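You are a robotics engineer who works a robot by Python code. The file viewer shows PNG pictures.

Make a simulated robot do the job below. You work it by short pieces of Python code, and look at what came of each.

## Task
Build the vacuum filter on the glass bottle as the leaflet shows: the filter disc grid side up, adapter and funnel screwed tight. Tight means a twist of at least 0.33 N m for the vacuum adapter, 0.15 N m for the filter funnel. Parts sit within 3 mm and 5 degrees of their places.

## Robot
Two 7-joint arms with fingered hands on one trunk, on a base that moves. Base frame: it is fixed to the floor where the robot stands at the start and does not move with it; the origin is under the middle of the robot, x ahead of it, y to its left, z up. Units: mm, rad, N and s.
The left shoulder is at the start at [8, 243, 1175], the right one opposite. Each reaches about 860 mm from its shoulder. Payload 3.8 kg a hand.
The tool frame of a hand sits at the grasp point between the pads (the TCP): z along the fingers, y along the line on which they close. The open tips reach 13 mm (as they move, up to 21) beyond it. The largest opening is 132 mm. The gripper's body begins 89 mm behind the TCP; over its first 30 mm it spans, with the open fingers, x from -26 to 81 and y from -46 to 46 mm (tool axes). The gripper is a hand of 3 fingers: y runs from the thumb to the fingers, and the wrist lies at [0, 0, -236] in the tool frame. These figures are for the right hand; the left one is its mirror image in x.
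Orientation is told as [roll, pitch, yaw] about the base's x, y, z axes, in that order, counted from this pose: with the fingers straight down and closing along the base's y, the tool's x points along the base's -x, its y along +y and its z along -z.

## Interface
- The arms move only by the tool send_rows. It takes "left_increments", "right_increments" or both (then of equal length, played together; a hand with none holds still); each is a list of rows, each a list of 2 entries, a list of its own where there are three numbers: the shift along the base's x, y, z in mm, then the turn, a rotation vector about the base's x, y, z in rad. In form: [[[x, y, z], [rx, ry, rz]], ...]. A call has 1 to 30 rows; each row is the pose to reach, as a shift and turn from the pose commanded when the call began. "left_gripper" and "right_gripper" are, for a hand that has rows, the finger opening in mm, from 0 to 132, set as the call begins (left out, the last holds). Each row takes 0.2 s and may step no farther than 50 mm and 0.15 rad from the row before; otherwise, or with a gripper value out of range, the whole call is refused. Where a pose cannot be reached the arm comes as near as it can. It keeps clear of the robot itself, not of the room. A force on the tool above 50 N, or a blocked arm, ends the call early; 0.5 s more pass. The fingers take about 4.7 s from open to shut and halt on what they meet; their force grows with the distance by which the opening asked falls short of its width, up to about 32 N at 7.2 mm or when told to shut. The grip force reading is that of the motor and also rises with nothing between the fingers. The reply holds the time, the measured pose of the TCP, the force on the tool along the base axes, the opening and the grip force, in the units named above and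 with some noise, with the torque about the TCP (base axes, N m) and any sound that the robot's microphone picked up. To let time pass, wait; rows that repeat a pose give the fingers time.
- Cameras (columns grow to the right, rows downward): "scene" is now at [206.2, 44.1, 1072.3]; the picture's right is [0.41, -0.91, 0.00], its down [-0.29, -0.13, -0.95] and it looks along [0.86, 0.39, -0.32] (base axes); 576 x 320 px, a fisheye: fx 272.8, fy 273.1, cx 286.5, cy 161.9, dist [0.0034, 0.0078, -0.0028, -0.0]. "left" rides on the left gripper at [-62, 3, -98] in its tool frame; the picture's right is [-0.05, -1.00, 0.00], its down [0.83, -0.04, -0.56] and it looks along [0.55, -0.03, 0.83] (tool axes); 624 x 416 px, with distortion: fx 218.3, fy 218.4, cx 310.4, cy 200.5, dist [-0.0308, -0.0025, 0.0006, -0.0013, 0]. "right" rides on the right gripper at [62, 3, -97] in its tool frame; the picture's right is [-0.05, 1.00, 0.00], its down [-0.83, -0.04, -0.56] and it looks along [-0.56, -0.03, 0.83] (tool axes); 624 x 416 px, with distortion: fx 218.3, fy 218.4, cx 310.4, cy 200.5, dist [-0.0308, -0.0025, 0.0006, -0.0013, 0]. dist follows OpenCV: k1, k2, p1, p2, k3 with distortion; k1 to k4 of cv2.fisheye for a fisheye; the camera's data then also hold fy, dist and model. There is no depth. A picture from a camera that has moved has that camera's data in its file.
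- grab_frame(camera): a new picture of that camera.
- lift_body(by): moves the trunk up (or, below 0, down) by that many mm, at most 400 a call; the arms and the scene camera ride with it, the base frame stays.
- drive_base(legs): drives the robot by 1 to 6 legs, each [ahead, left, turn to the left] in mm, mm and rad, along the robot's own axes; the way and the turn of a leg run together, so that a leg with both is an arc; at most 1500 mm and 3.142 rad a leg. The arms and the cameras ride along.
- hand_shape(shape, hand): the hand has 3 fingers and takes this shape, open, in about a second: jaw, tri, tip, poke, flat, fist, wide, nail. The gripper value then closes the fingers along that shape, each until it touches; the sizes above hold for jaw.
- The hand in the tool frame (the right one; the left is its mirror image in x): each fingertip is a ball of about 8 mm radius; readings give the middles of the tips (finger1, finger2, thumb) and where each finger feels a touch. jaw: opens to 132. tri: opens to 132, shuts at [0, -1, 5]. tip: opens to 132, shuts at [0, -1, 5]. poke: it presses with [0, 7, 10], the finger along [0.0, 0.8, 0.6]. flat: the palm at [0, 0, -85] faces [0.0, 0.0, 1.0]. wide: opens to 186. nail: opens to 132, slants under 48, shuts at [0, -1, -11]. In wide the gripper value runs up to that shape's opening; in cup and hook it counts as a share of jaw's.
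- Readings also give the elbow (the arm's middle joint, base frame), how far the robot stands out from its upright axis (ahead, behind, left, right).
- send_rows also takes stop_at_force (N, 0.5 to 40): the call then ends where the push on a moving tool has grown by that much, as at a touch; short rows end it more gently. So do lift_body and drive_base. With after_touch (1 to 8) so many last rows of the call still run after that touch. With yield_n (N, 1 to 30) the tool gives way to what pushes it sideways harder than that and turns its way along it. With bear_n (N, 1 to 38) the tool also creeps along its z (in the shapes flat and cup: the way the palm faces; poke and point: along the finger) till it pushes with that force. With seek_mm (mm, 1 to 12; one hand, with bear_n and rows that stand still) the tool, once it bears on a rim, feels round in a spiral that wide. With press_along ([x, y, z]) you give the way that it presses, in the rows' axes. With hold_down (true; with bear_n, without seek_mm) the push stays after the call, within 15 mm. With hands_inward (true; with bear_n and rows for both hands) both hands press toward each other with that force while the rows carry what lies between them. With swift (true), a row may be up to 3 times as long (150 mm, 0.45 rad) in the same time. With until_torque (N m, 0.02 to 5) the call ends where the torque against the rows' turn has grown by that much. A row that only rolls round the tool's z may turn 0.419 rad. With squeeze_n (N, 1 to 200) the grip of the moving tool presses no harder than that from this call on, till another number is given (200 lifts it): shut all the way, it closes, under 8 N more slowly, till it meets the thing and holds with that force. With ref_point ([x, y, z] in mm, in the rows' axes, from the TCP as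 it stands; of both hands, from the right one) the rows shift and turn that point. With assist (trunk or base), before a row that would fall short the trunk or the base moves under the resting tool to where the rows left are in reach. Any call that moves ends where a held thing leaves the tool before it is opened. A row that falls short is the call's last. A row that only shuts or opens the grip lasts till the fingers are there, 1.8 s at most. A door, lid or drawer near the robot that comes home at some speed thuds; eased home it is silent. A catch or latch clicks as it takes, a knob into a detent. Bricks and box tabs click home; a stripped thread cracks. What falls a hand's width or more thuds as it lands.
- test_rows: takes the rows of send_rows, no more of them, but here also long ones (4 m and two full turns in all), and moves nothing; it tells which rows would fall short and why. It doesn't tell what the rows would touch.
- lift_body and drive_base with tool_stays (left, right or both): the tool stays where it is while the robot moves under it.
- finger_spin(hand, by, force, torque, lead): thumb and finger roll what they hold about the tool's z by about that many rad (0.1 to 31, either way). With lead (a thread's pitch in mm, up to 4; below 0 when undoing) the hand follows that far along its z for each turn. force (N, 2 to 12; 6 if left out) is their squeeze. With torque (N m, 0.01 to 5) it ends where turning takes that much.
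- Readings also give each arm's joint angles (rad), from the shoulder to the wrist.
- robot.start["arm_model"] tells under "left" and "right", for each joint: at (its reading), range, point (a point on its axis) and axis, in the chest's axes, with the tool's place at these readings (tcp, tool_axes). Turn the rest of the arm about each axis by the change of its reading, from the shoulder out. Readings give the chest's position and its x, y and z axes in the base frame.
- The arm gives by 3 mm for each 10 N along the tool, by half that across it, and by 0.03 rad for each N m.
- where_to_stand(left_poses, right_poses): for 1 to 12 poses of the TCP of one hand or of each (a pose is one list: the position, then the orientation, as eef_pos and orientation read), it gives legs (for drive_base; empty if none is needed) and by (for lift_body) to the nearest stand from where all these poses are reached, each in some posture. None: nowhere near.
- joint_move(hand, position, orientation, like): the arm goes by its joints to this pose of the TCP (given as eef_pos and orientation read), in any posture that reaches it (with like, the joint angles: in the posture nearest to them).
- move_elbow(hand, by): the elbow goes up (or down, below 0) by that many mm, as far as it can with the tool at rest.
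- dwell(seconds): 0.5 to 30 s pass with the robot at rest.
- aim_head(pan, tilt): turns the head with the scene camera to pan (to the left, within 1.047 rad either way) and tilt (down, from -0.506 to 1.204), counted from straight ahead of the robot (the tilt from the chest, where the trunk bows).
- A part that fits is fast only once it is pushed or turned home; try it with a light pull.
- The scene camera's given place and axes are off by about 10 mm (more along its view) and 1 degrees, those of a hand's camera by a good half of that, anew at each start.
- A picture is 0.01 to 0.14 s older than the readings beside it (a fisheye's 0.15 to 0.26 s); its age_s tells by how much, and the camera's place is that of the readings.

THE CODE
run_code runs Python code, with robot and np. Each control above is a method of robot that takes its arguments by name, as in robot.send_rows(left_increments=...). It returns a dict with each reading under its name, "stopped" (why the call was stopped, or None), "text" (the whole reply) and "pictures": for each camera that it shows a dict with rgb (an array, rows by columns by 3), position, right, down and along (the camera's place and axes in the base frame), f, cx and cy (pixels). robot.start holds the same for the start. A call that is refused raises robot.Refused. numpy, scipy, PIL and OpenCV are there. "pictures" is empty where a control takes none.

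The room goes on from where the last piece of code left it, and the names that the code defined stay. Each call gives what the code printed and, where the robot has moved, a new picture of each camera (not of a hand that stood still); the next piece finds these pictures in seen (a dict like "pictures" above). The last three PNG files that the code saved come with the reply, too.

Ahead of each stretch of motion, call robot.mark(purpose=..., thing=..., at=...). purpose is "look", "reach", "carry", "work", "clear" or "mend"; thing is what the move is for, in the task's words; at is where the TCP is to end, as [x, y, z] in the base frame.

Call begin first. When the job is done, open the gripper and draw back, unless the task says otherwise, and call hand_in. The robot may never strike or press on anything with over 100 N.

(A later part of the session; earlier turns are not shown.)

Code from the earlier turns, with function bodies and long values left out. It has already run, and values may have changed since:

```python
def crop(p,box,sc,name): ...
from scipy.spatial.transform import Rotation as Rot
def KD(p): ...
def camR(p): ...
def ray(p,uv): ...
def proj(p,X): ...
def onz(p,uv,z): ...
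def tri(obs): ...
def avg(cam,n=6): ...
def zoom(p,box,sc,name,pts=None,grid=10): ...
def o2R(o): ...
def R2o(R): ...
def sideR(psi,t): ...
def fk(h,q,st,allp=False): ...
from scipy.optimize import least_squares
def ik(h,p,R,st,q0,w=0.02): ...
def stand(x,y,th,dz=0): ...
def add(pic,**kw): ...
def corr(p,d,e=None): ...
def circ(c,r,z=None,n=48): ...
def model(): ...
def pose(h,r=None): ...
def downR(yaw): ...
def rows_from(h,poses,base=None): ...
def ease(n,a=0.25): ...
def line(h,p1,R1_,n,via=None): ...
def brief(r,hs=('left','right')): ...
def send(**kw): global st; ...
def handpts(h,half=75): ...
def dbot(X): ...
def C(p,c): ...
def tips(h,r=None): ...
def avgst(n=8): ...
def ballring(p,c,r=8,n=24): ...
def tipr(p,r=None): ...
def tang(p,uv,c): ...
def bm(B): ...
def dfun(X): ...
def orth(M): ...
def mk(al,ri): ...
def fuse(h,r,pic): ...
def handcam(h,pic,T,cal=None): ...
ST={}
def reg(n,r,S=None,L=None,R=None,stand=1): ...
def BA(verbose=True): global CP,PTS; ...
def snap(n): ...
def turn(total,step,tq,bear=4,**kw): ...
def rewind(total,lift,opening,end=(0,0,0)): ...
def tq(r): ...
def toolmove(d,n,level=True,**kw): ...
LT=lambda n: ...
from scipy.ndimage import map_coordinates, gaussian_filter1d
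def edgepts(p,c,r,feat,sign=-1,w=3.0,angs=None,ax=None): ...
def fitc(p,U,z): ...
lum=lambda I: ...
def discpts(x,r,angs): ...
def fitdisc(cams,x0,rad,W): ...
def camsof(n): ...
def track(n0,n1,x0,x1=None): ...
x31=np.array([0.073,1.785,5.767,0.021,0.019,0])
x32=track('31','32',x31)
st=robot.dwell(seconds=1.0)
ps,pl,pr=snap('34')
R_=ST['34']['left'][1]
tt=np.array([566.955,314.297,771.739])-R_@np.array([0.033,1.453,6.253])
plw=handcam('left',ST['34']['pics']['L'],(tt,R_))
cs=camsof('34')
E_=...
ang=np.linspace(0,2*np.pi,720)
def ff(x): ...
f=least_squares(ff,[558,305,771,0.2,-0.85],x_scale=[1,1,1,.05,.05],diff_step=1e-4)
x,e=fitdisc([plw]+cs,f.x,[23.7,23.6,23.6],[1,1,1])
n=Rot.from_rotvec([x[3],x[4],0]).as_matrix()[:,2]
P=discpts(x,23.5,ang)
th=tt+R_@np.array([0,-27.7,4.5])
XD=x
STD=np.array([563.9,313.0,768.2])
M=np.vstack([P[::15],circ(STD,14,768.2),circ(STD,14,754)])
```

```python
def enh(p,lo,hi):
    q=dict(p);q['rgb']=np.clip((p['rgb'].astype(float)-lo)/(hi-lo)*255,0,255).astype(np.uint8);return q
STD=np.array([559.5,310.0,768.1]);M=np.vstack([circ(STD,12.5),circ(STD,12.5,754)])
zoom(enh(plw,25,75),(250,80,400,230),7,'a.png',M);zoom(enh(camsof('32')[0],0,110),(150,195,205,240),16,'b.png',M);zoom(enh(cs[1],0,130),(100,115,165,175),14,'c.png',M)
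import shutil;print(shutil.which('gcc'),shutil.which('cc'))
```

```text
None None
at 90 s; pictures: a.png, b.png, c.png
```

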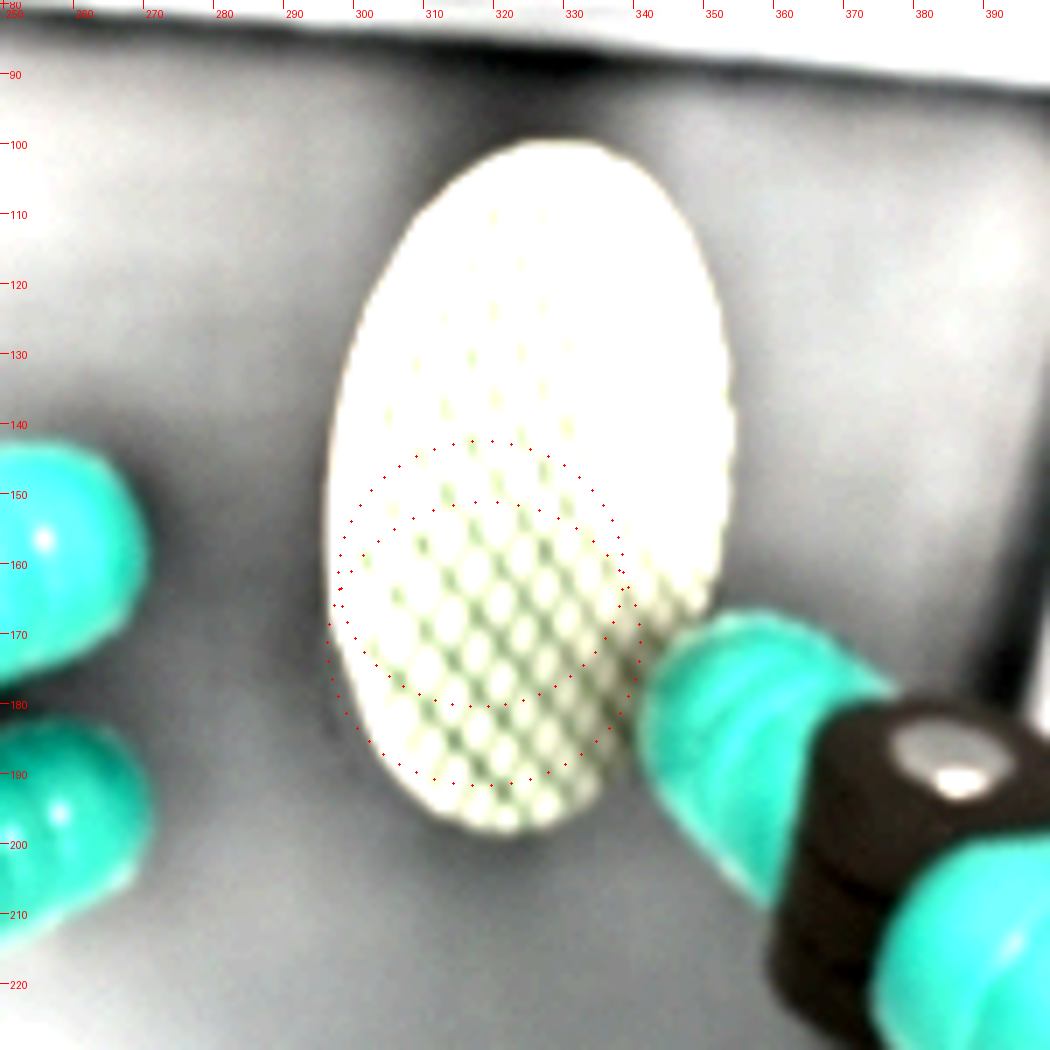

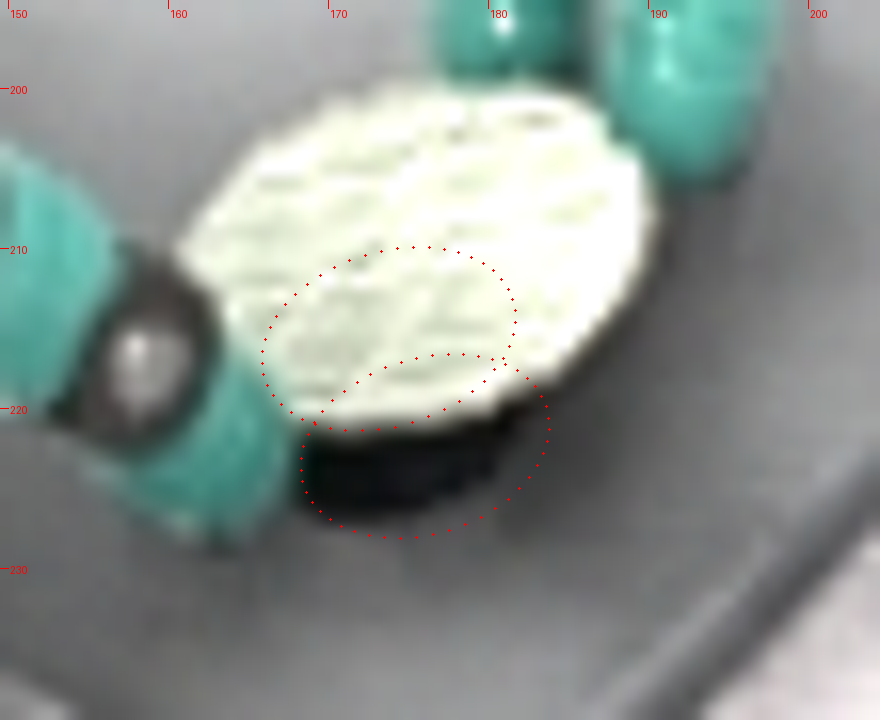

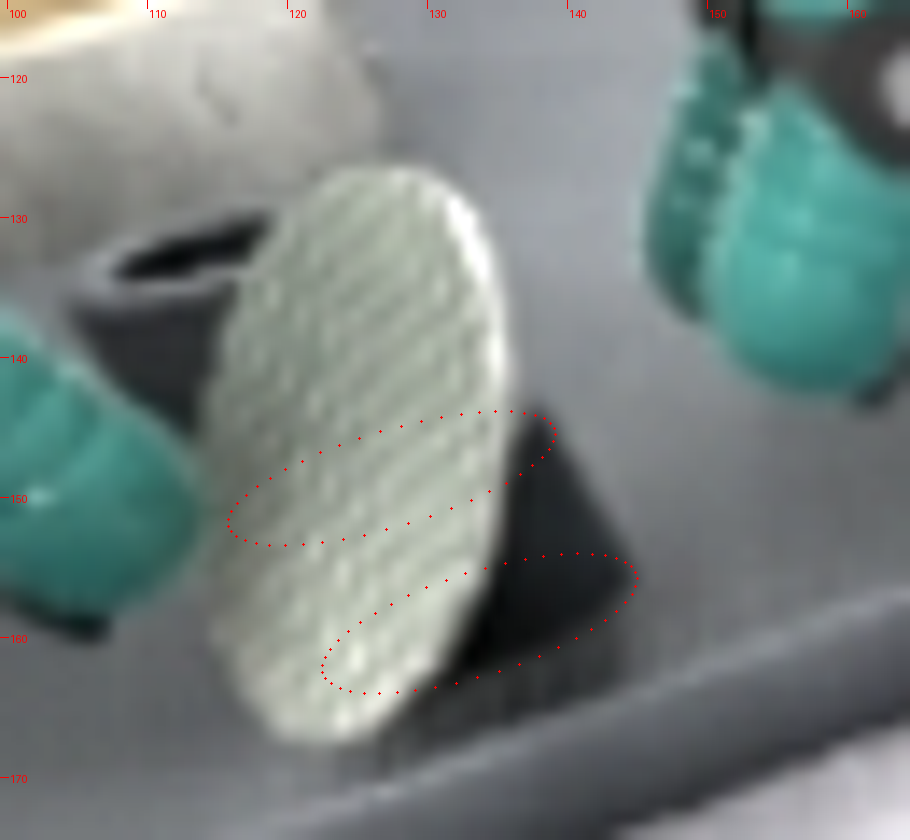

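```python
def sil(p,x,r,th,angs):
    n=Rot.from_rotvec([x[3],x[4],0]).as_matrix()[:,2];Pm=discpts(x,r,angs)
    u=proj(p,Pm);tn=np.roll(u,-1,0)-np.roll(u,1,0);nn=np.c_[tn[:,1],-tn[:,0]];nn/=np.linalg.norm(nn,axis=1)[:,None];nn*=np.sign(((u-u.mean(0))*nn).sum(1))[:,None]
    du=proj(p,Pm+n*th/2)-u;return u+nn*abs((du*nn).sum(1))[:,None],nn
def fit2(cams,x0,th=1.5,r=23.5,W=None,w0=5,free=False):
    x=np.r_[x0[:5],th];angs=np.linspace(0,2*np.pi,120,endpoint=False)
    for it in range(4):
        E_=[]
        for p in cams:
            u,n=sil(p,x,r,x[5],angs);F=(p['rgb'].astype(float)/255).min(2);ss=np.linspace(-1,1,61)*(w0 if it==0 else 2.5);e=[]
            for a,b in zip(u,n):
                q=a+ss[:,None]*b;g=-gaussian_filter1d(map_coordinates(F,[q[:,1],q[:,0]],order=1),5,order=1);e.append(q[np.argmax(g)])
            E_.append((p,np.array(e),n))
        f=least_squares(lambda x:np.concatenate([((sil(p,x,r,x[5],angs)[0]-e)*n).sum(1) for p,e,n in E_]+[[(x[5]-th)*(0.01 if free else 1)]*100]),x,loss='cauchy',f_scale=0.4,x_scale=[1,1,1,.05,.05,1]);x=f.x
    return x,np.median(abs(f.fun[:-100]))
for nme,x0,xl in [('30',[563.3,314.6,768.6,0,0],[-.3,-2,5,0,0]),('32',[567,314.3,771,0,0],[0,1.5,6.5,0,0]),('26',[561.5,315,768.6,0,0],[-.7,.3,4,0,0])]:
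    print(nme,fit2(camsof(nme),x0,free=True),fit2([LT(nme)],xl))
for cams in ([plw],cs,[plw]+cs):
    x,e=fit2(cams,XD-[0,0,1,0,0],free=len(cams)>1);n=Rot.from_rotvec([x[3],x[4],0]).as_matrix()[:,2];P=discpts(x,23.5,ang)
    print(x,e,'normal',n,'low',P[P[:,2].argmin()],'thumb',(th-x[:3])@n,np.linalg.norm(np.cross(th-x[:3],n)),'stand',((circ([558.7,312,768],12.5)-x[:3])@n).max())
```

```text
30 (array([563.296, 314.118, 769.364,   0.01 ,   0.005,   0.62 ]), np.float64(0.17929602043706042)) (array([-1.163, -1.998,  3.358,  0.015, -0.009,  1.498]), np.float64(0.09076645473966549))
32 (array([566.952, 313.775, 771.924,   0.005,  -0.018,   0.   ]), np.float64(0.2499995124322154)) (array([-0.749,  1.47 ,  4.973, -0.012, -0.018,  1.499]), np.float64(0.1592828518848806))
26 (array([561.427, 314.72 , 769.412,   0.009,   0.001,   0.729]), np.float64(0.1671827025489365)) (array([-1.579,  0.326,  2.194,  0.002, -0.007,  1.499]), np.float64(0.09072381526317749))
[557.452 294.602 774.568   0.334  -0.871   1.494] 0.16499450464661686 normal [-0.75  -0.288  0.596] low [544.347 289.667 755.696] thumb 9.122080764020799 23.3599329025382 stand 0.17991460024117378
[558.759 291.582 776.944   0.342  -0.83    0.   ] 0.499995355866652 normal [-0.723 -0.298  0.623] low [545.197 286.047 758.567] thumb 6.958546545964751 27.390269032008245 stand -1.8450558944197435
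[557.598 294.216 775.636   0.336  -0.85    0.227] 0.5835404202682757 normal [-0.736 -0.291  0.611] low [544.279 288.854 757.033] thumb 8.132786511369883 24.18931835422254 stand -0.7537590443072528
at 90 s; pictures: none, as the robot has not moved
```

```python
XD,_=fit2([plw],XD-[0,0,1,0,0]);DC=XD[:3];DR=Rot.from_rotvec([XD[3],XD[4],0]).as_matrix();DN=DR[:,2]
ELAT=np.cross(DN,[0,0,1]);ELAT/=np.linalg.norm(ELAT);EUP=np.cross(ELAT,DN);print(ELAT,EUP)
SIM='''
import numpy as np
from scipy.spatial.transform import Rotation as Rot
def cr(a,b): return np.stack([a[...,1]*b[...,2]-a[...,2]*b[...,1],a[...,2]*b[...,0]-a[...,0]*b[...,2],a[...,0]*b[...,1]-a[...,1]*b[...,0]],-1)
def nr(a): return np.sqrt((a*a).sum(-1))
def closest(c,n,P):
    d=P-c[:,None];h=(d*n[:,None]).sum(-1);q=d-h[...,None]*n[:,None];r=nr(q);return c[:,None]+q*np.minimum(1,23/np.maximum(r,1e-9))[...,None]
def balls(g):
    o=[];z=0*g
    for x in (-12,12):
        for k in (0,6,12): o.append(np.stack([z+x,g/2+8+k*.72,z+5-k*.69],-1))
    for k in (0,6,12): o.append(np.stack([z,-g/2-9-k*.45,z+4-k*.89],-1))
    return np.stack(o,1)
RAD=np.array([8]*6+[9]*3)
def sim(c,R,hand,T,mu,mup,stand,floor,dt=4e-4,log=None,rim=None):
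    N=len(c);v=np.zeros((N,3));w=np.zeros((N,3));K=14;S=np.zeros((N,K,3));a=np.linspace(0,2*np.pi,120,endpoint=False);ring=np.c_[np.cos(a),np.sin(a),0*a];I=np.arange(N)
    rimp=stand[:,None]+12.5*ring;kk=np.array([3e5]*5+[6e4]*9);MU=np.c_[np.repeat(mu[:,None],5,1),np.repeat(mup[:,None],9,1)];out=[]
    B0=hand(0);sub=25
    for i in range(int(T/dt)):
        if i%sub==0: B0=hand(i*dt);VB=(hand((i+sub)*dt)-B0)/(sub*dt)
        Bc=B0+VB*(i%sub)*dt;n=R[:,:,2];P=np.zeros((N,K,3));Nn=np.zeros((N,K,3));D=np.zeros((N,K))
        dn=n*n[:,2:3]-[1e-7,0,1];dn/=nr(dn)[:,None];la=cr(n,dn)
        for j,(p,q) in enumerate([(1,0),(-.5,.866),(-.5,-.866)]):
            P[:,j]=c+23*(p*dn+q*la);Nn[:,j,2]=1;D[:,j]=floor+.5-P[:,j,2]
        Q=closest(c,n,rimp);d=Q-rimp;l=nr(d);j=l.argmin(1);P[:,3]=Q[I,j];Nn[:,3]=d[I,j]/l[I,j][:,None];D[:,3]=.8-l[I,j]
        E=c[:,None]+23*(ring[None,:,:1]*dn[:,None]+ring[None,:,1:2]*la[:,None]);d=E-stand[:,None];r=np.hypot(d[...,0],d[...,1]);ro=np.maximum(r-12.5,0)/r
        d=np.stack([d[...,0]*ro,d[...,1]*ro,np.maximum(d[...,2],0)+1e-9],-1);l=nr(d);j=l.argmin(1);P[:,4]=E[I,j];Nn[:,4]=d[I,j]/l[I,j][:,None];D[:,4]=.8-l[I,j]
        Q=closest(c,n,Bc);d=Q-Bc;l=nr(d);P[:,5:]=Q;Nn[:,5:]=d/l[...,None];D[:,5:]=RAD+.5-l
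        rr=P-c[:,None];V=v[:,None]+cr(w[:,None],rr);V[:,5:]-=VB;vn=(V*Nn).sum(-1);vt=V-vn[...,None]*Nn;on=D>0
        Fn=np.where(on,np.maximum(kk*np.minimum(D,.6)-150*vn,0),0)
        S=(S+vt*dt)*on[...,None];S-=(S*Nn).sum(-1)[...,None]*Nn;Ft=-1.5e5*S;m=nr(Ft);sc=np.minimum(1,MU*Fn/np.maximum(m,1e-9));S*=sc[...,None]
        Ft=-1.5e5*S-80*vt;Ft*=np.minimum(1,MU*Fn/np.maximum(nr(Ft),1e-9))[...,None]
        F=Fn[...,None]*Nn+Ft;v=v+(F.sum(1)+[0,0,-9810])*dt;M=cr(rr,F).sum(1);J=138.
        L=J*(w+(w*n).sum(-1)[:,None]*n);M=M-cr(w,L)-3*L;w=w+dt*(M-.5*(M*n).sum(-1)[:,None]*n)/J
        c=c+v*dt;R=Rot.from_rotvec(w*dt).as_matrix()@R
        if i%250==0: out.append((i*dt,c.copy(),R[:,:,2].copy(),on.copy()))
    out.append((T,c,R[:,:,2],on));return out
'''
exec(SIM)
import time
Rh0=R_.copy();TH0=tt+Rh0@np.array([0,-27.7,4.0]);TH0=TH0+DN*(9.45-(TH0-DC)@DN)
rng=np.random.default_rng(0)
cands=[('still',None),('open',None),('fix',[0,0,0]),('in3',-3*ELAT),('in3dn2',-3*ELAT-2*EUP),('in5dn4',-5*ELAT-4*EUP),('in3dn2push',-3*ELAT-2*EUP-0.8*DN),('in5dn4push',-5*ELAT-4*EUP-0.8*DN)]
m=16;N=m*len(cands)
dT=np.repeat([np.zeros(3) if b is None else b for a,b in cands],m,0).astype(float);act=np.repeat([b is not None for a,b in cands],m)*1.
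g1=np.where(act>0,22.,37.4);g1[m:2*m]=60
err=rng.normal(0,0.7,(N,3))*act[:,None];lag=rng.normal(0,0.07,N)
rv=(Rot.from_rotvec([0,0,-0.27])*Rot.from_rotvec(Rh0[:,0]*-0.2)).as_rotvec()
def hand(t):
    u=np.clip((t-0.4)/0.6,0,1);Rr=Rot.from_rotvec(rv*u*act[:,None]).as_matrix()@Rh0
    gn=37.4+(g1-37.4)*u*act;g=37.4+(g1-37.4)*np.clip((t-0.4-lag)/0.6,0,1)
    p=TH0+(dT+err)*u-np.einsum('nij,nj->ni',Rr,balls(gn)[:,6]);return p[:,None]+np.einsum('nij,nkj->nki',Rr,balls(g))
sd_=np.array([558.7,312,767.6]);sd_[:2]+=-DN[:2]/(DN[:2]@DN[:2])*(((circ(sd_,12.5,n=120)-DC)@DN).max()+0.78);print(sd_,hand(2)[40][[0,3,6]])
fl=(DC-23*EUP)[2]-0.48
t1=time.time();out=sim(np.repeat(DC[None],N,0),np.repeat(DR[None],N,0),hand,1.8,rng.uniform(.5,1,N),rng.uniform(.8,1.3,N),np.repeat(sd_[None],N,0),fl);print(time.time()-t1)
_,c,n,on=out[-1]
for i,(a,b) in enumerate(cands):
    sl=slice(i*m,(i+1)*m);print(a,'tilt',np.degrees(np.arccos(n[sl,2])).round().astype(int),'c',np.median(c[sl],0).round(),'az',np.median(np.degrees(np.arctan2(-n[sl,1],-n[sl,0]))).round(),'on',on[sl].mean(0).round(1))
```

```text
[-0.358  0.934  0.   ] [0.556 0.213 0.803]
[559.543 312.323 767.6  ] [[574.897 293.932 781.057]
 [578.177 317.706 780.856]
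 [538.565 310.997 773.652]]
10.521846055984497
still tilt [38 40 39 38 40 38 41 41 41 37 36 37 38 38 37 40] c [557. 293. 770.] az 22.0 on [0.9 0.  0.  1.  0.  0.  0.  0.  0.  0.  0.  1.  0.  0. ]
open tilt [26 25 26 25 26 24 25 26 26 26 25 25 25 24 26 25] c [558. 295. 766.] az 86.0 on [1. 0. 0. 1. 0. 0. 0. 0. 0. 0. 0. 0. 0. 0.]
fix tilt [47 37 39 44 45 49 35 36 33 39 44 38 47 33 35 44] c [548. 291. 770.] az 2.0 on [1.  0.  0.  0.3 0.  0.7 0.3 0.  0.  0.  0.  0.7 0.  0. ]
in3 tilt [43 37 43 44 45 36 37 45 45 47 41 40 41 48 44 42] c [554. 289. 772.] az 8.0 on [1.  0.  0.  0.9 0.3 0.6 0.5 0.  0.  0.  0.  0.8 0.  0. ]
in3dn2 tilt [42 44 51 47 49 40 47 44 45 43 49 44 40 46 45 44] c [554. 289. 772.] az 9.0 on [1.  0.  0.  0.9 0.3 0.1 0.8 0.  0.  0.  0.  0.9 0.  0. ]
in5dn4 tilt [48 46 41 47 40 43 40 43 43 47 44 44 46 43 36 48] c [554. 288. 772.] az 7.0 on [1.  0.  0.  1.  0.4 0.  0.9 0.  0.  0.  0.  1.  0.  0. ]
in3dn2push tilt [46 43 42 46 44 41 45 43 49 47 43 49 40 42 44 42] c [554. 289. 772.] az 9.0 on [1.  0.  0.  0.9 0.4 0.1 0.9 0.  0.  0.  0.  1.  0.  0. ]
in5dn4push tilt [45 46 38 48 42 43 43 43 57 45 47 43 44 44 44 46] c [555. 289. 772.] az 12.0 on [1.  0.  0.  1.  0.4 0.  0.9 0.1 0.  0.  0.  1.  0.  0. ]
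at 90 s; pictures: none, as the robot has not moved
```

```python
def mkrv(yaw,pit): return (Rot.from_rotvec([0,0,yaw])*Rot.from_rotvec(Rh0[:,0]*pit)).as_rotvec()
cands=[(-4*ELAT-3*EUP-.4*DN,-0.30,-0.10,21),(-4*ELAT-3*EUP-.4*DN,-0.30,-0.17,19),(-4*ELAT-1*EUP-.4*DN,-0.30,-0.05,21),(-6*ELAT-3*EUP-.4*DN,-0.22,-0.12,19),(-4*ELAT-3*EUP-.4*DN,-0.4,-0.12,21),(-4*ELAT-3*EUP-.4*DN,-0.33,-0.22,16)]
m=24;N=m*len(cands)
dT=np.repeat([c[0] for c in cands],m,0);RV=np.repeat([mkrv(c[1],c[2]) for c in cands],m,0);g1=np.repeat([c[3] for c in cands],m)*1.
err=rng.normal(0,0.7,(N,3));lag=rng.normal(0,0.08,N)
def hand(t):
    u=np.clip((t-0.0)/0.6,0,1);Rr=Rot.from_rotvec(RV*u).as_matrix()@Rh0
    gn=37.4+(g1-37.4)*u;g=37.4+(g1-37.4)*np.clip((t-lag*min(1,t/0.15))/0.6,0,1)
    p=TH0+(dT+err)*u-np.einsum('nij,nj->ni',Rr,balls(gn)[:,6]);return p[:,None]+np.einsum('nij,nkj->nki',Rr,balls(g))
out=sim(np.repeat(DC[None],N,0),np.repeat(DR[None],N,0),hand,1.4,rng.uniform(.6,1.1,N),rng.uniform(.8,1.5,N),np.repeat(sd_[None],N,0),fl)
_,c,n,on=out[-1]
for i,cd in enumerate(cands):
    sl=slice(i*m,(i+1)*m);H=hand(2)[sl].mean(0);f2=H[3]
    print(cd[1:],H[[0,3,6]].round().tolist(),'stand clr',round(np.hypot(max(0,np.hypot(*(f2-sd_)[:2])-12.5),f2[2]-768.3)-8,1))
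    print('   tilt',np.sort(np.degrees(np.arccos(n[sl,2])).round().astype(int)),'c',np.median(c[sl],0).round(),c[sl].std(0).round(1),'az',np.median(np.degrees(np.arctan2(-n[sl,1],-n[sl,0]))).round(),'on',on[sl].mean(0).round(1))
```

```text
(-0.3, -0.1, 21) [[574.0, 288.0, 774.0], [578.0, 312.0, 774.0], [538.0, 306.0, 771.0]] stand clr -0.1
   tilt [41 42 43 43 44 44 45 45 45 46 46 46 46 48 48 49 49 51 51 52 54 56 58 62] c [557. 293. 773.] [1.  3.9 2.2] az 17.0 on [1.  0.  0.  1.  0.3 0.  0.2 0.3 0.  0.  0.  1.  0.  0. ]
(-0.3, -0.17, 19) [[571.0, 288.0, 777.0], [575.0, 312.0, 777.0], [538.0, 306.0, 771.0]] stand clr 0.9
   tilt [40 47 48 48 48 49 49 49 50 50 50 50 51 52 52 53 53 56 56 57 57 58 59 59] c [555. 292. 774.] [1.7 5.2 2.6] az 14.0 on [0.9 0.  0.  1.  0.2 0.1 0.4 0.5 0.  0.  0.  0.8 0.  0. ]
(-0.3, -0.05, 21) [[574.0, 288.0, 774.0], [578.0, 312.0, 774.0], [539.0, 306.0, 772.0]] stand clr 0.4
   tilt [37 38 39 40 40 40 40 41 42 42 43 43 44 44 44 45 45 45 46 47 47 48 52 53] c [557. 292. 772.] [1.5 2.5 1.1] az 18.0 on [1.  0.  0.  1.  0.2 0.  0.7 0.2 0.  0.  0.  0.8 0.  0. ]
(-0.22, -0.12, 19) [[574.0, 289.0, 775.0], [576.0, 313.0, 775.0], [539.0, 304.0, 771.0]] stand clr -0.6
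   tilt [39 40 41 42 43 43 43 43 44 44 45 46 46 47 47 48 48 48 49 49 50 50 53 56] c [557. 290. 773.] [1.8 8.2 2.3] az 17.0 on [0.9 0.  0.  1.  0.4 0.  0.3 0.5 0.  0.  0.  1.  0.  0. ]
(-0.4, -0.12, 21) [[572.0, 284.0, 775.0], [578.0, 308.0, 775.0], [538.0, 306.0, 771.0]] stand clr 1.4
   tilt [40 44 45 45 47 47 48 49 49 50 50 50 50 50 51 52 55 55 56 56 56 59 60 65] c [556. 292. 774.] [2.4 7.2 1.3] az 15.0 on [1.  0.  0.  1.  0.2 0.2 0.3 0.5 0.  0.  0.  0.8 0.  0. ]
(-0.33, -0.22, 16) [[567.0, 288.0, 778.0], [572.0, 312.0, 778.0], [538.0, 306.0, 771.0]] stand clr 1.2
   tilt [47 49 50 52 52 53 53 53 54 55 55 56 57 59 60 60 61 64 64 65 68 68 68 69] c [555. 292. 775.] [1.9 2.5 1.3] az 10.0 on [1.  0.  0.  1.  0.3 0.4 0.1 0.5 0.  0.  0.  0.6 0.  0. ]
at 90 s; pictures: none, as the robot has not moved
```

```python
dT=-4*ELAT-2.5*EUP-.4*DN;rv=mkrv(-0.33,-0.19)
tb=lambda g:np.array([0,-g/2-9,4.])
p0=TH0-Rh0@tb(37.4);rows=[]
for u in (1/3,2/3,1):
    p=TH0+dT*u-Rot.from_rotvec(rv*u).as_matrix()@Rh0@tb(37.4+(19-37.4)*u);rows.append([(p-p0).tolist(),(rv*u).tolist()])
print(rows)
robot.mark(purpose='mend',thing='filter disc',at=p.tolist())
r=send(left_increments=rows,left_gripper=19.7,squeeze_n=8);brief(r,('left',))
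time.sleep(0.5)
ps,pl,pr=snap('35')
zoom(LT('35'),(180,40,440,280),4.5,'a.png');zoom(pr,(60,100,200,200),9,'c.png');zoom(ps,(120,160,240,260),9,'b.png')
```

```text
[[[-3.03569772714161, -4.435909174226595, 0.7514202731673549], [-0.0020426810908143, -0.06358309650622393, -0.109137022862437]], [[-6.442336962403829, -8.17112843839601, 1.1015622466428567], [-0.0040853621816286, -0.12716619301244786, -0.218274045724874]], [[-10.06710789364513, -11.17812467752782, 1.0315250711403223], [-0.0061280432724429, -0.1907492895186718, -0.327411068587311]]]
stopped: None t 90.7
   left_eef_pos: [555.4, 301.8, 780.9]
   left_orientation: [0.207, -0.004, -1.768]
   left_wrist_force: [0.4, 0.1, -0.2]
   left_torque: [0.0, -0.02, -0.02]
   left_finger_gap: 22.6
   left_grip_force: 0.2
   left_fingertips: [[-11.7, 18.0, 3.7], [11.8, 17.2, 3.0], [-0.8, -17.0, 3.1]]
   left_joint angles: [0.876, 1.504, -1.293, 2.197, -2.143, 0.932, -2.232]
   left joints allow a turn about the tool's z of: [0.873, -6.283]
fused [554.655 301.47  780.393] [642.11   54.909 804.607]
at 91 s; pictures: scene, left, a.png, c.png, b.png
```

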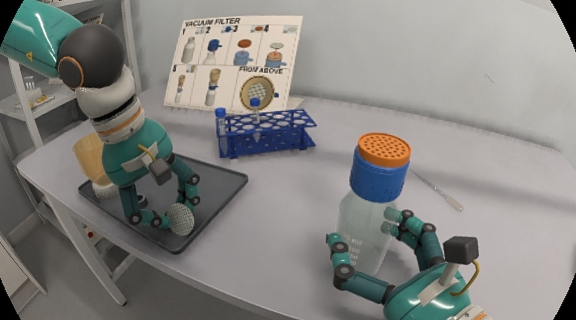

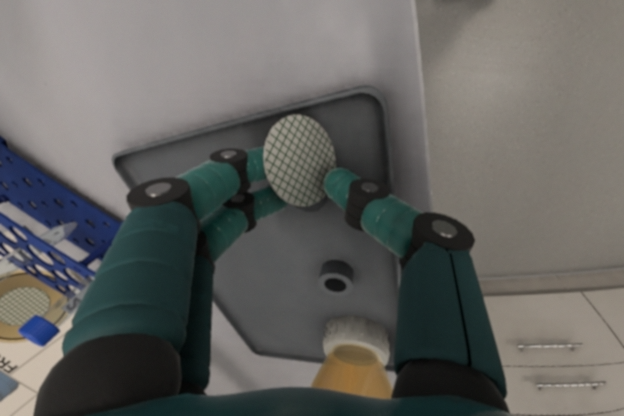

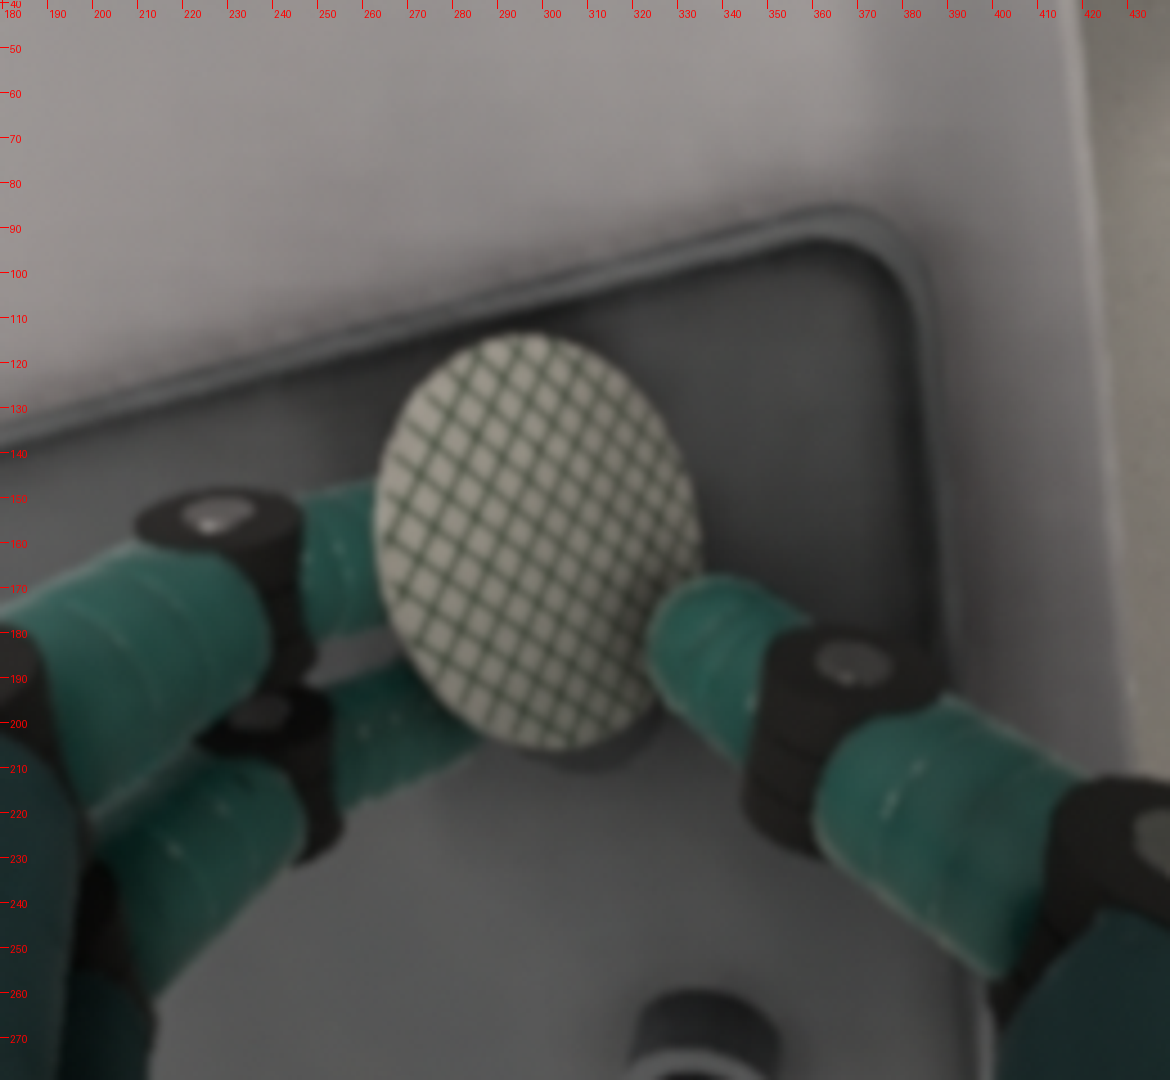

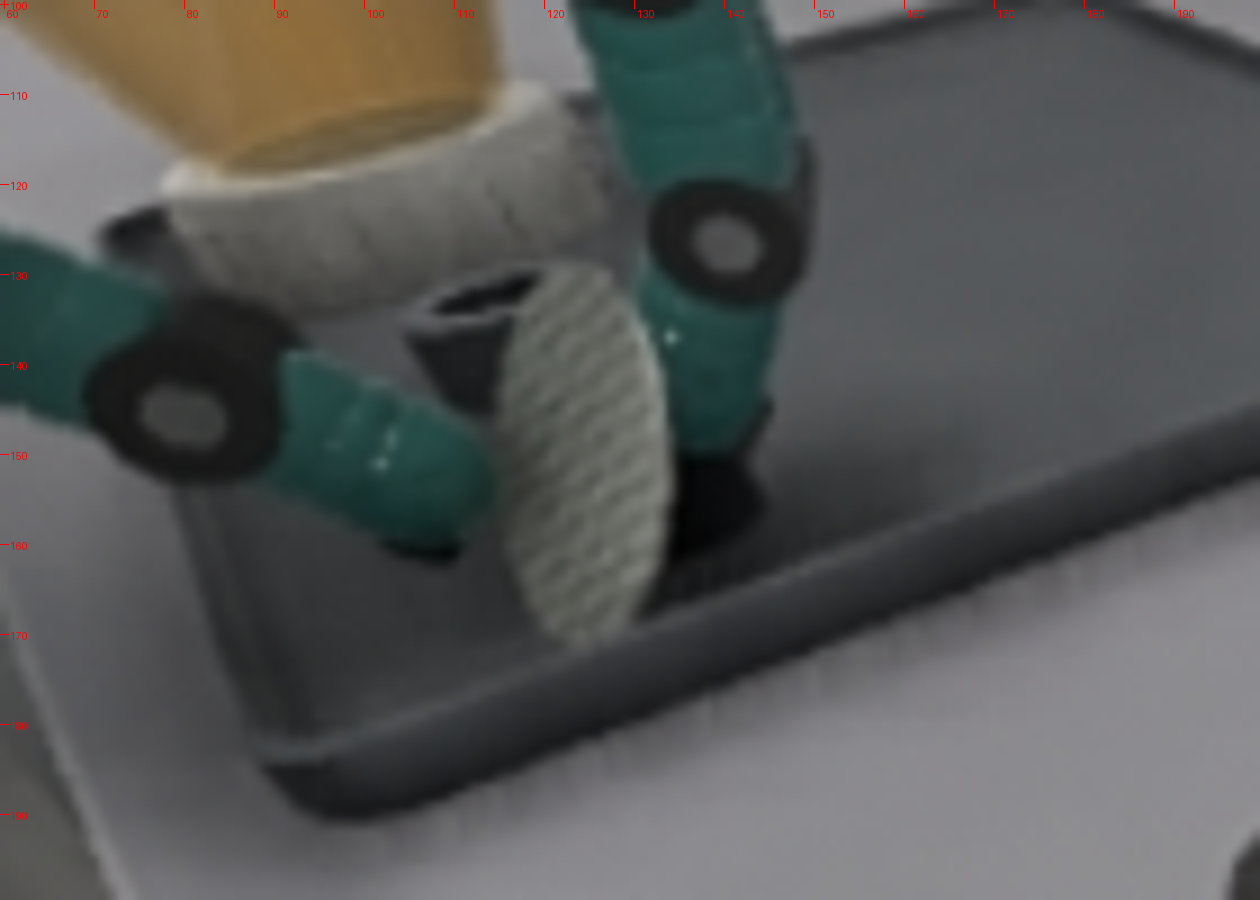

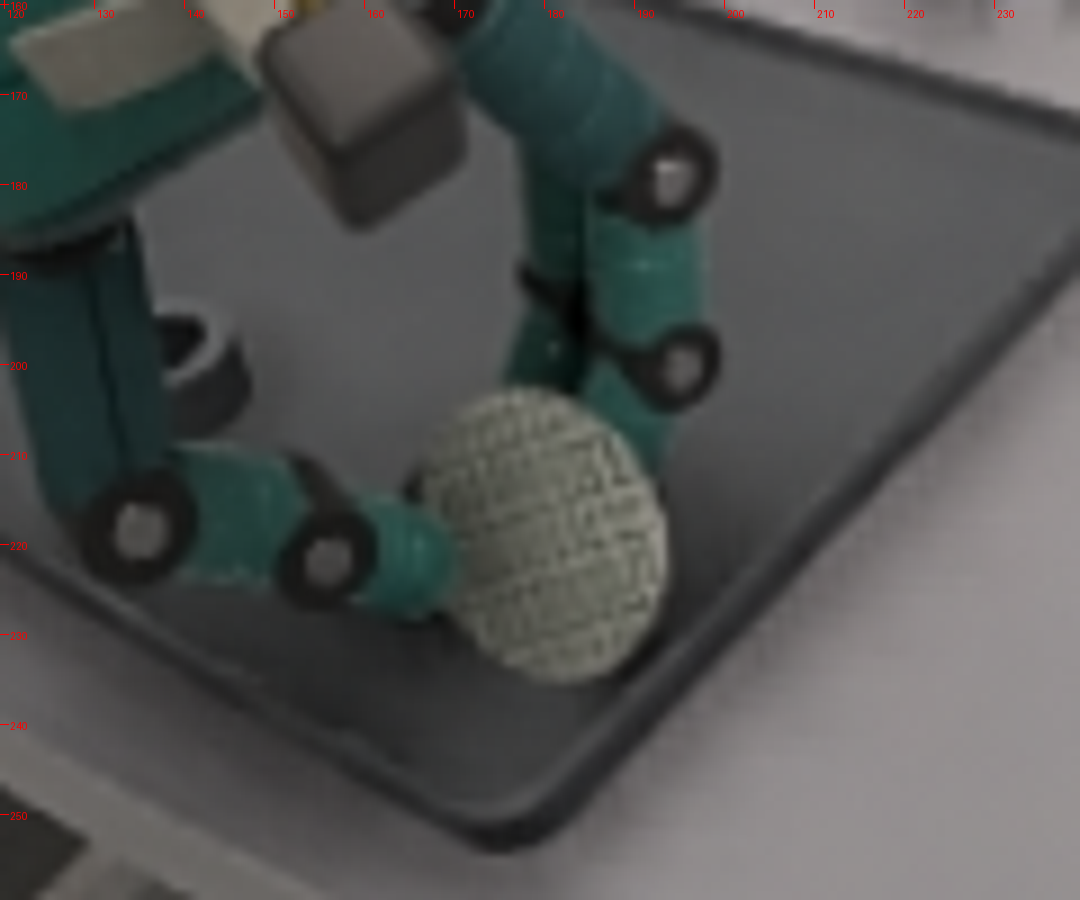

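```python
ps,pl,pr=snap('35')
def seed(p,U,x0):
    f=least_squares(lambda x:np.min(np.linalg.norm(proj(p,discpts(x,23.6,np.linspace(0,2*np.pi,3000)))[None]-np.array(U)[:,None],axis=2),1),x0,x_scale=[1,1,1,.05,.05],diff_step=3e-4);return f.x
def report(nm,x):
    global DC,DR,DN,ELAT,EUP
    DC=x[:3].copy();DR=Rot.from_rotvec([x[3],x[4],0]).as_matrix();DN=DR[:,2];ELAT=np.cross(DN,[0,0,1]);ELAT/=np.linalg.norm(ELAT);EUP=np.cross(ELAT,DN)
    print('c',DC,'tilt',np.degrees(np.arccos(DN[2])),'az',np.degrees(np.arctan2(-DN[1],-DN[0])),'low',DC-23.5*EUP)
    t,R=ST[nm]['left']
    for q in ST[nm]['lefttips']@R.T+t: print('  tip',q,'lat,up,n',np.array([ELAT,EUP,DN])@(q-DC))
    rp=circ([558.7,312,768],12.5);d=(rp-DC)@np.array([ELAT,EUP,DN]).T;l=np.hypot(np.maximum(np.hypot(d[:,0],d[:,1])-23.5,0),d[:,2]);print('  stand',l.min(),d[l.argmin()])
x=seed(pl,[(297,113),(262.5,157),(303,206),(335.5,163),(271,127),(325,131),(275,191)],[551,284,774,0,-0.9])
x,e=fit2([pl],x,th=1.2);print(e);report('35',x);X35=x
print(fit2(camsof('35'),x,th=1.2))
M=np.vstack([discpts(x,23.5,ang[::15]),circ([558.7,312,768],12.5)])
zoom(pl,(220,70,400,240),6,'a.png',np.vstack([M,tipr(pl)]));zoom(pr,(60,100,200,200),9,'c.png',np.vstack([M,tipr(pr)]))
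print('tray rim',onz(pl,[(250,119),(300,106),(350,92),(381,130),(385,180)],760))
```

```text
fused [554.655 301.47  780.393] [642.11   54.909 804.607]
0.16906441093372904
c [555.497 289.425 775.384] tilt 59.474769763265954 az 18.468521710830345 low [544.175 285.644 755.141]
  tip [570.388 286.403 780.503] lat,up,n [-7.584 11.097 -8.742]
  tip [574.075 309.632 780.951] lat,up,n [ 13.28   16.997 -17.866]
  tip [538.802 303.795 773.872] lat,up,n [18.918 -7.034  8.951]
  stand 1.7801139555880188 [21.154 -7.523 -1.78 ]
(array([556.633, 291.103, 773.692,   0.317,  -0.97 ,   1.203]), np.float64(0.2424159257741253))
tray rim [[587.564 268.469 760.   ]
 [557.26  264.769 760.   ]
 [531.107 260.967 760.   ]
 [516.131 280.638 760.   ]
 [513.133 309.72  760.   ]]
at 91 s; pictures: a.png, c.png
```

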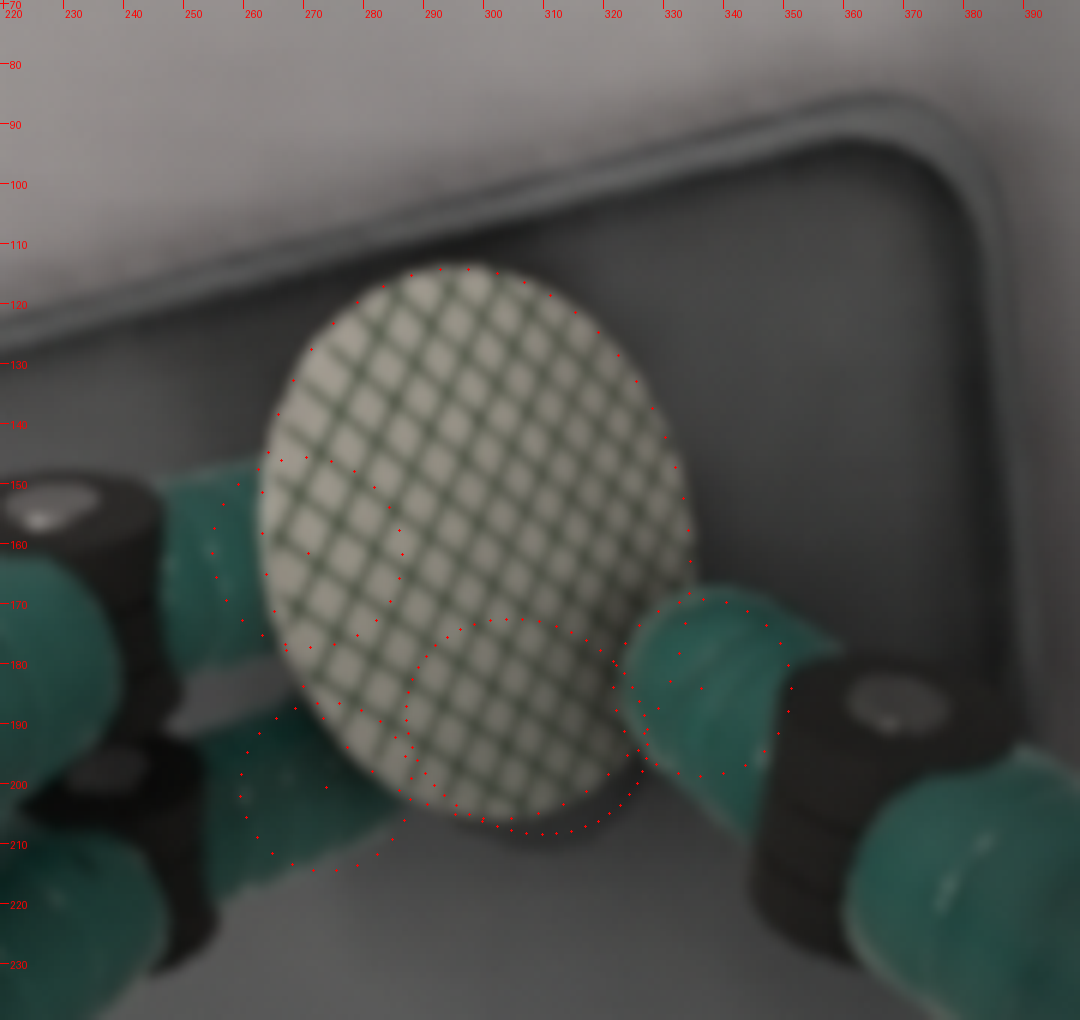

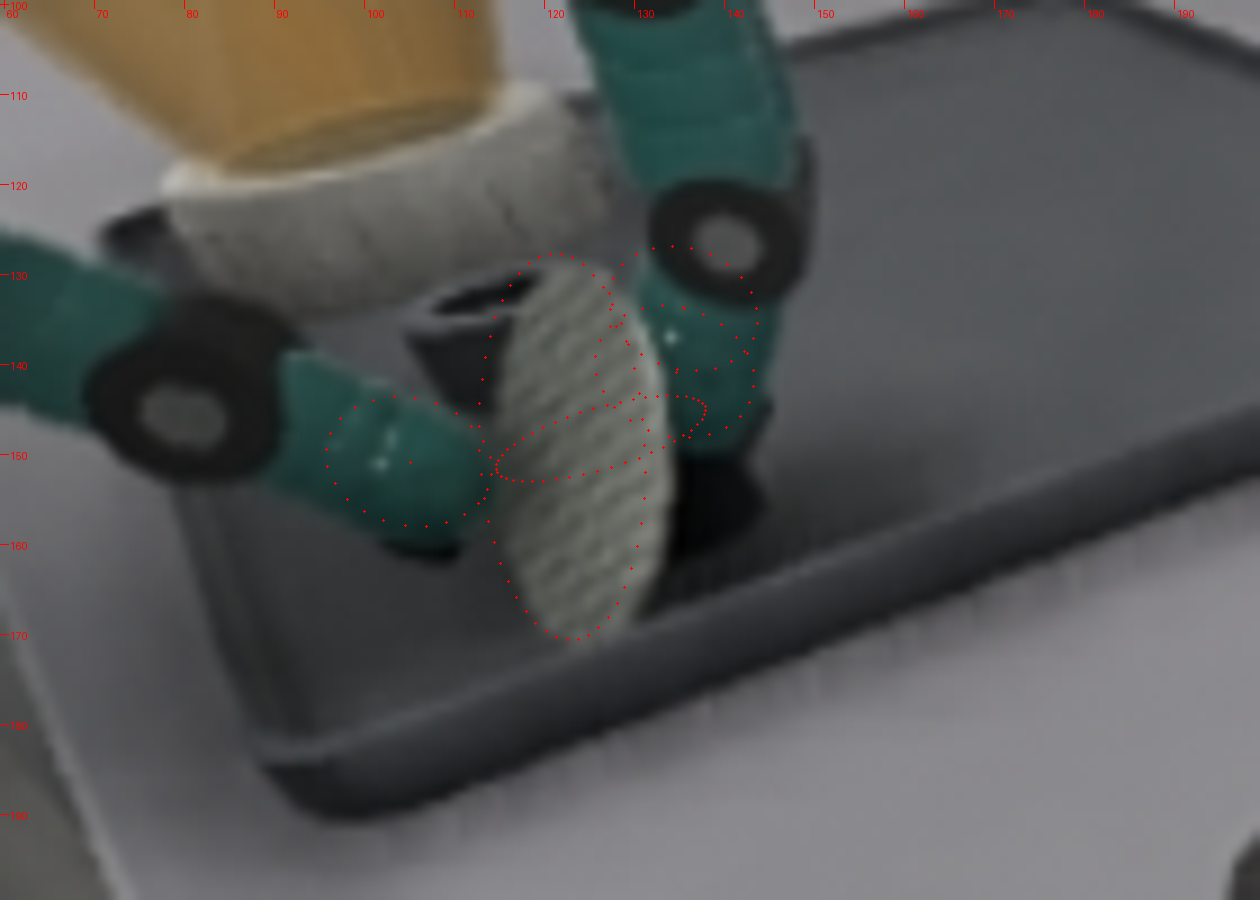

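```python
S2_=SIM.replace("rr=P-c[:,None];V=","""if rim is not None:
            d=E-rim[0];d=d-(d@rim[1])[...,None]*rim[1];l=nr(d);j=l.argmin(1);P[:,2]=E[I,j];Nn[:,2]=d[I,j]/l[I,j][:,None];D[:,2]=2-l[I,j]
        rr=P-c[:,None];V=""");exec(S2_)
sh=np.array([1.1,1.7,-1.7]);t35,Rh=ST['35']['left'];F1=t35+Rh@np.array([-12,17.5,4.2]);F1=F1+DN*(-8.45-(F1-DC)@DN)
Rg=np.stack([ELAT,-DN,-EUP],1);print(np.linalg.det(Rg));rv=Rot.from_matrix(Rg@Rh.T).as_rotvec();print(rv,np.linalg.norm(rv))
sd_=np.array([558.7,312,767.6])-sh;fl=(DC-23*EUP)[2]-0.48;rim=(np.array([557.3,264.8,759.7]),np.array([.991,.13,0]))
cands=[(0,0),(-4,1),(-8,1),(-8,3),(-12,2),(-10,0)];m=16;N=m*len(cands)
dT=np.repeat([a*ELAT+b*EUP for a,b in cands],m,0);err=rng.normal(0,0.8,(N,3));G=np.full(N,19.)
def hand(t):
    u=np.clip((t-0.1)/1.6,0,1);Rr=Rot.from_rotvec(rv*u).as_matrix()@Rh;b=balls(G)
    return (F1+(dT+err)*u)[:,None]+(b-b[:,:1])@Rr.T
out=sim(np.repeat(DC[None],N,0),np.repeat(DR[None],N,0),hand,2.2,rng.uniform(.5,1.1,N),rng.uniform(.8,1.5,N),sd_+rng.normal(0,.5,(N,3))*[1,1,0],fl,rim=rim)
_,c,n,on=out[-1];H=hand(3)
el=np.cross(n,[0,0,1]);el/=np.linalg.norm(el,axis=1)[:,None];eu=np.cross(el,n)
for i,cd in enumerate(cands):
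    sl=slice(i*m,(i+1)*m)
    print(cd,'tilt',np.sort(np.degrees(np.arccos(n[sl,2])).round().astype(int)),'c',np.median(c[sl],0).round(),'az',np.median(np.degrees(np.arctan2(-n[sl,1],-n[sl,0]))).round(),'on',on[sl].mean(0).round(1))
    print('    f1 lat',np.sort(((H[sl,0]-c[sl])*el[sl]).sum(1).round()),'up',np.median(((H[sl,0]-c[sl])*eu[sl]).sum(1)))
def pivrows(piv,d,rv,n):
    return [[(piv+d*u-Rot.from_rotvec(rv*u).as_matrix()@piv).tolist(),(rv*u).tolist()] for u in np.arange(1,n+1)/n]
print(robot.test_rows(left_increments=pivrows(Rh@np.array([-12,17.5,4.2]),-8*ELAT+EUP,rv,8))['text'])
```

```text
1.0
[-0.044  0.746  0.494] 0.8959824590732913
(0, 0) tilt [52 53 53 55 57 58 58 58 58 59 59 60 60 60 60 61] c [555. 288. 775.] az 19.0 on [1.  0.  0.  0.7 0.  1.  0.  0.  0.3 0.  0.  0.  0.  0. ]
    f1 lat [-8. -8. -8. -8. -8. -8. -8. -7. -7. -7. -7. -7. -7. -7. -6. -6.] up 10.899961632967832
(-4, 1) tilt [54 56 56 56 57 57 57 58 58 59 59 59 60 60 60 60] c [556. 286. 775.] az 20.0 on [1.  0.  0.  0.8 0.1 1.  0.  0.  0.2 0.  0.  0.  0.  0. ]
    f1 lat [-11. -10. -10. -10. -10. -10. -10. -10.  -9.  -9.  -8.  -8.  -8.  -8.
  -8.  -8.] up 11.415824546174893
(-8, 1) tilt [51 52 53 55 57 58 58 58 59 59 59 60 60 60 60 60] c [556. 285. 775.] az 19.0 on [1.  0.  0.3 0.6 0.1 0.9 0.  0.  0.4 0.  0.  0.  0.  0. ]
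    f1 lat [-12. -12. -12. -12. -12. -12. -12. -11. -11. -11. -11. -11. -11. -11.
 -11. -10.] up 11.926051939927977
(-8, 3) tilt [49 54 56 57 57 58 58 58 59 59 59 59 59 60 61 61] c [556. 285. 775.] az 20.0 on [1.  0.  0.2 0.8 0.  0.8 0.  0.  0.2 0.  0.  0.  0.  0. ]
    f1 lat [-13. -13. -13. -12. -12. -12. -12. -12. -11. -11. -11. -11. -11. -11.
 -11. -11.] up 13.696016220670266
(-12, 2) tilt [52 54 55 55 56 57 57 58 58 59 60 60 60 61 61 62] c [557. 284. 775.] az 19.0 on [0.9 0.  0.8 0.6 0.1 0.8 0.  0.  0.4 0.  0.  0.  0.  0. ]
    f1 lat [-16. -15. -15. -14. -14. -14. -14. -14. -14. -14. -14. -13. -13. -13.
 -13. -13.] up 13.00966648200505
(-10, 0) tilt [52 52 55 55 56 58 59 59 59 60 60 60 60 60 60 61] c [557. 284. 775.] az 19.0 on [0.9 0.  0.9 0.7 0.1 0.8 0.  0.  0.2 0.  0.  0.  0.  0. ]
    f1 lat [-14. -13. -13. -13. -13. -13. -13. -12. -12. -12. -11. -11. -11. -11.
 -11. -11.] up 10.333692565493088
every row is in reach
left fingertips at the last pose, as now bent (base frame): [[574.0, 280.0, 781.0], [566.0, 302.0, 782.0], [543.0, 282.0, 799.0]]
at 91 s; pictures: scene
```

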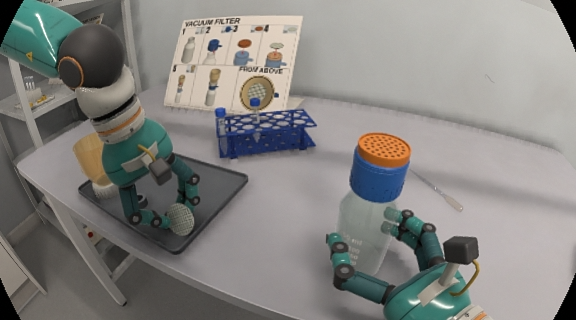

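```python
rows=pivrows(Rh@np.array([-12,17.5,4.2]),-7*ELAT+2.5*EUP,rv,9)
robot.mark(purpose='mend',thing='filter disc',at=(t35+rows[-1][0]).tolist())
r=send(left_increments=rows);brief(r,('left',))
time.sleep(0.3)
ps,pl,pr=snap('36')
zoom(LT('36'),(180,40,440,280),4.5,'a.png');zoom(pr,(60,100,200,200),9,'c.png');zoom(ps,(120,160,240,260),9,'b.png')
```

```text
stopped: stopped in row 4 (left hand): the held thing left the tool; the commanded pose is now the measured one t 91.9
   left_eef_pos: [555.7, 297.2, 786.3]
   left_orientation: [-0.06, -0.052, -1.58]
   left_wrist_force: [-0.1, 0.8, 2.1]
   left_torque: [0.03, -0.03, 0.01]
   left_finger_gap: 19.4
   left_grip_force: 0.0
   left_fingertips: [[-12.7, 17.0, 5.0], [11.3, 16.9, 5.5], [-0.1, -17.4, 4.1]]
   left_touch: [-, [16.0, 15.0, 13.2], -]
   left_joint angles: [0.988, 1.405, -1.278, 2.014, -1.749, 1.133, -2.297]
   left joints allow a turn about the tool's z of: [0.698, -5.236]
   stopped in row 4 (left hand): the held thing left the tool; the commanded pose is now the measured one
fused [554.897 297.801 785.477] [641.998  54.98  804.633]
at 92 s; pictures: scene, left, a.png, c.png, b.png
```

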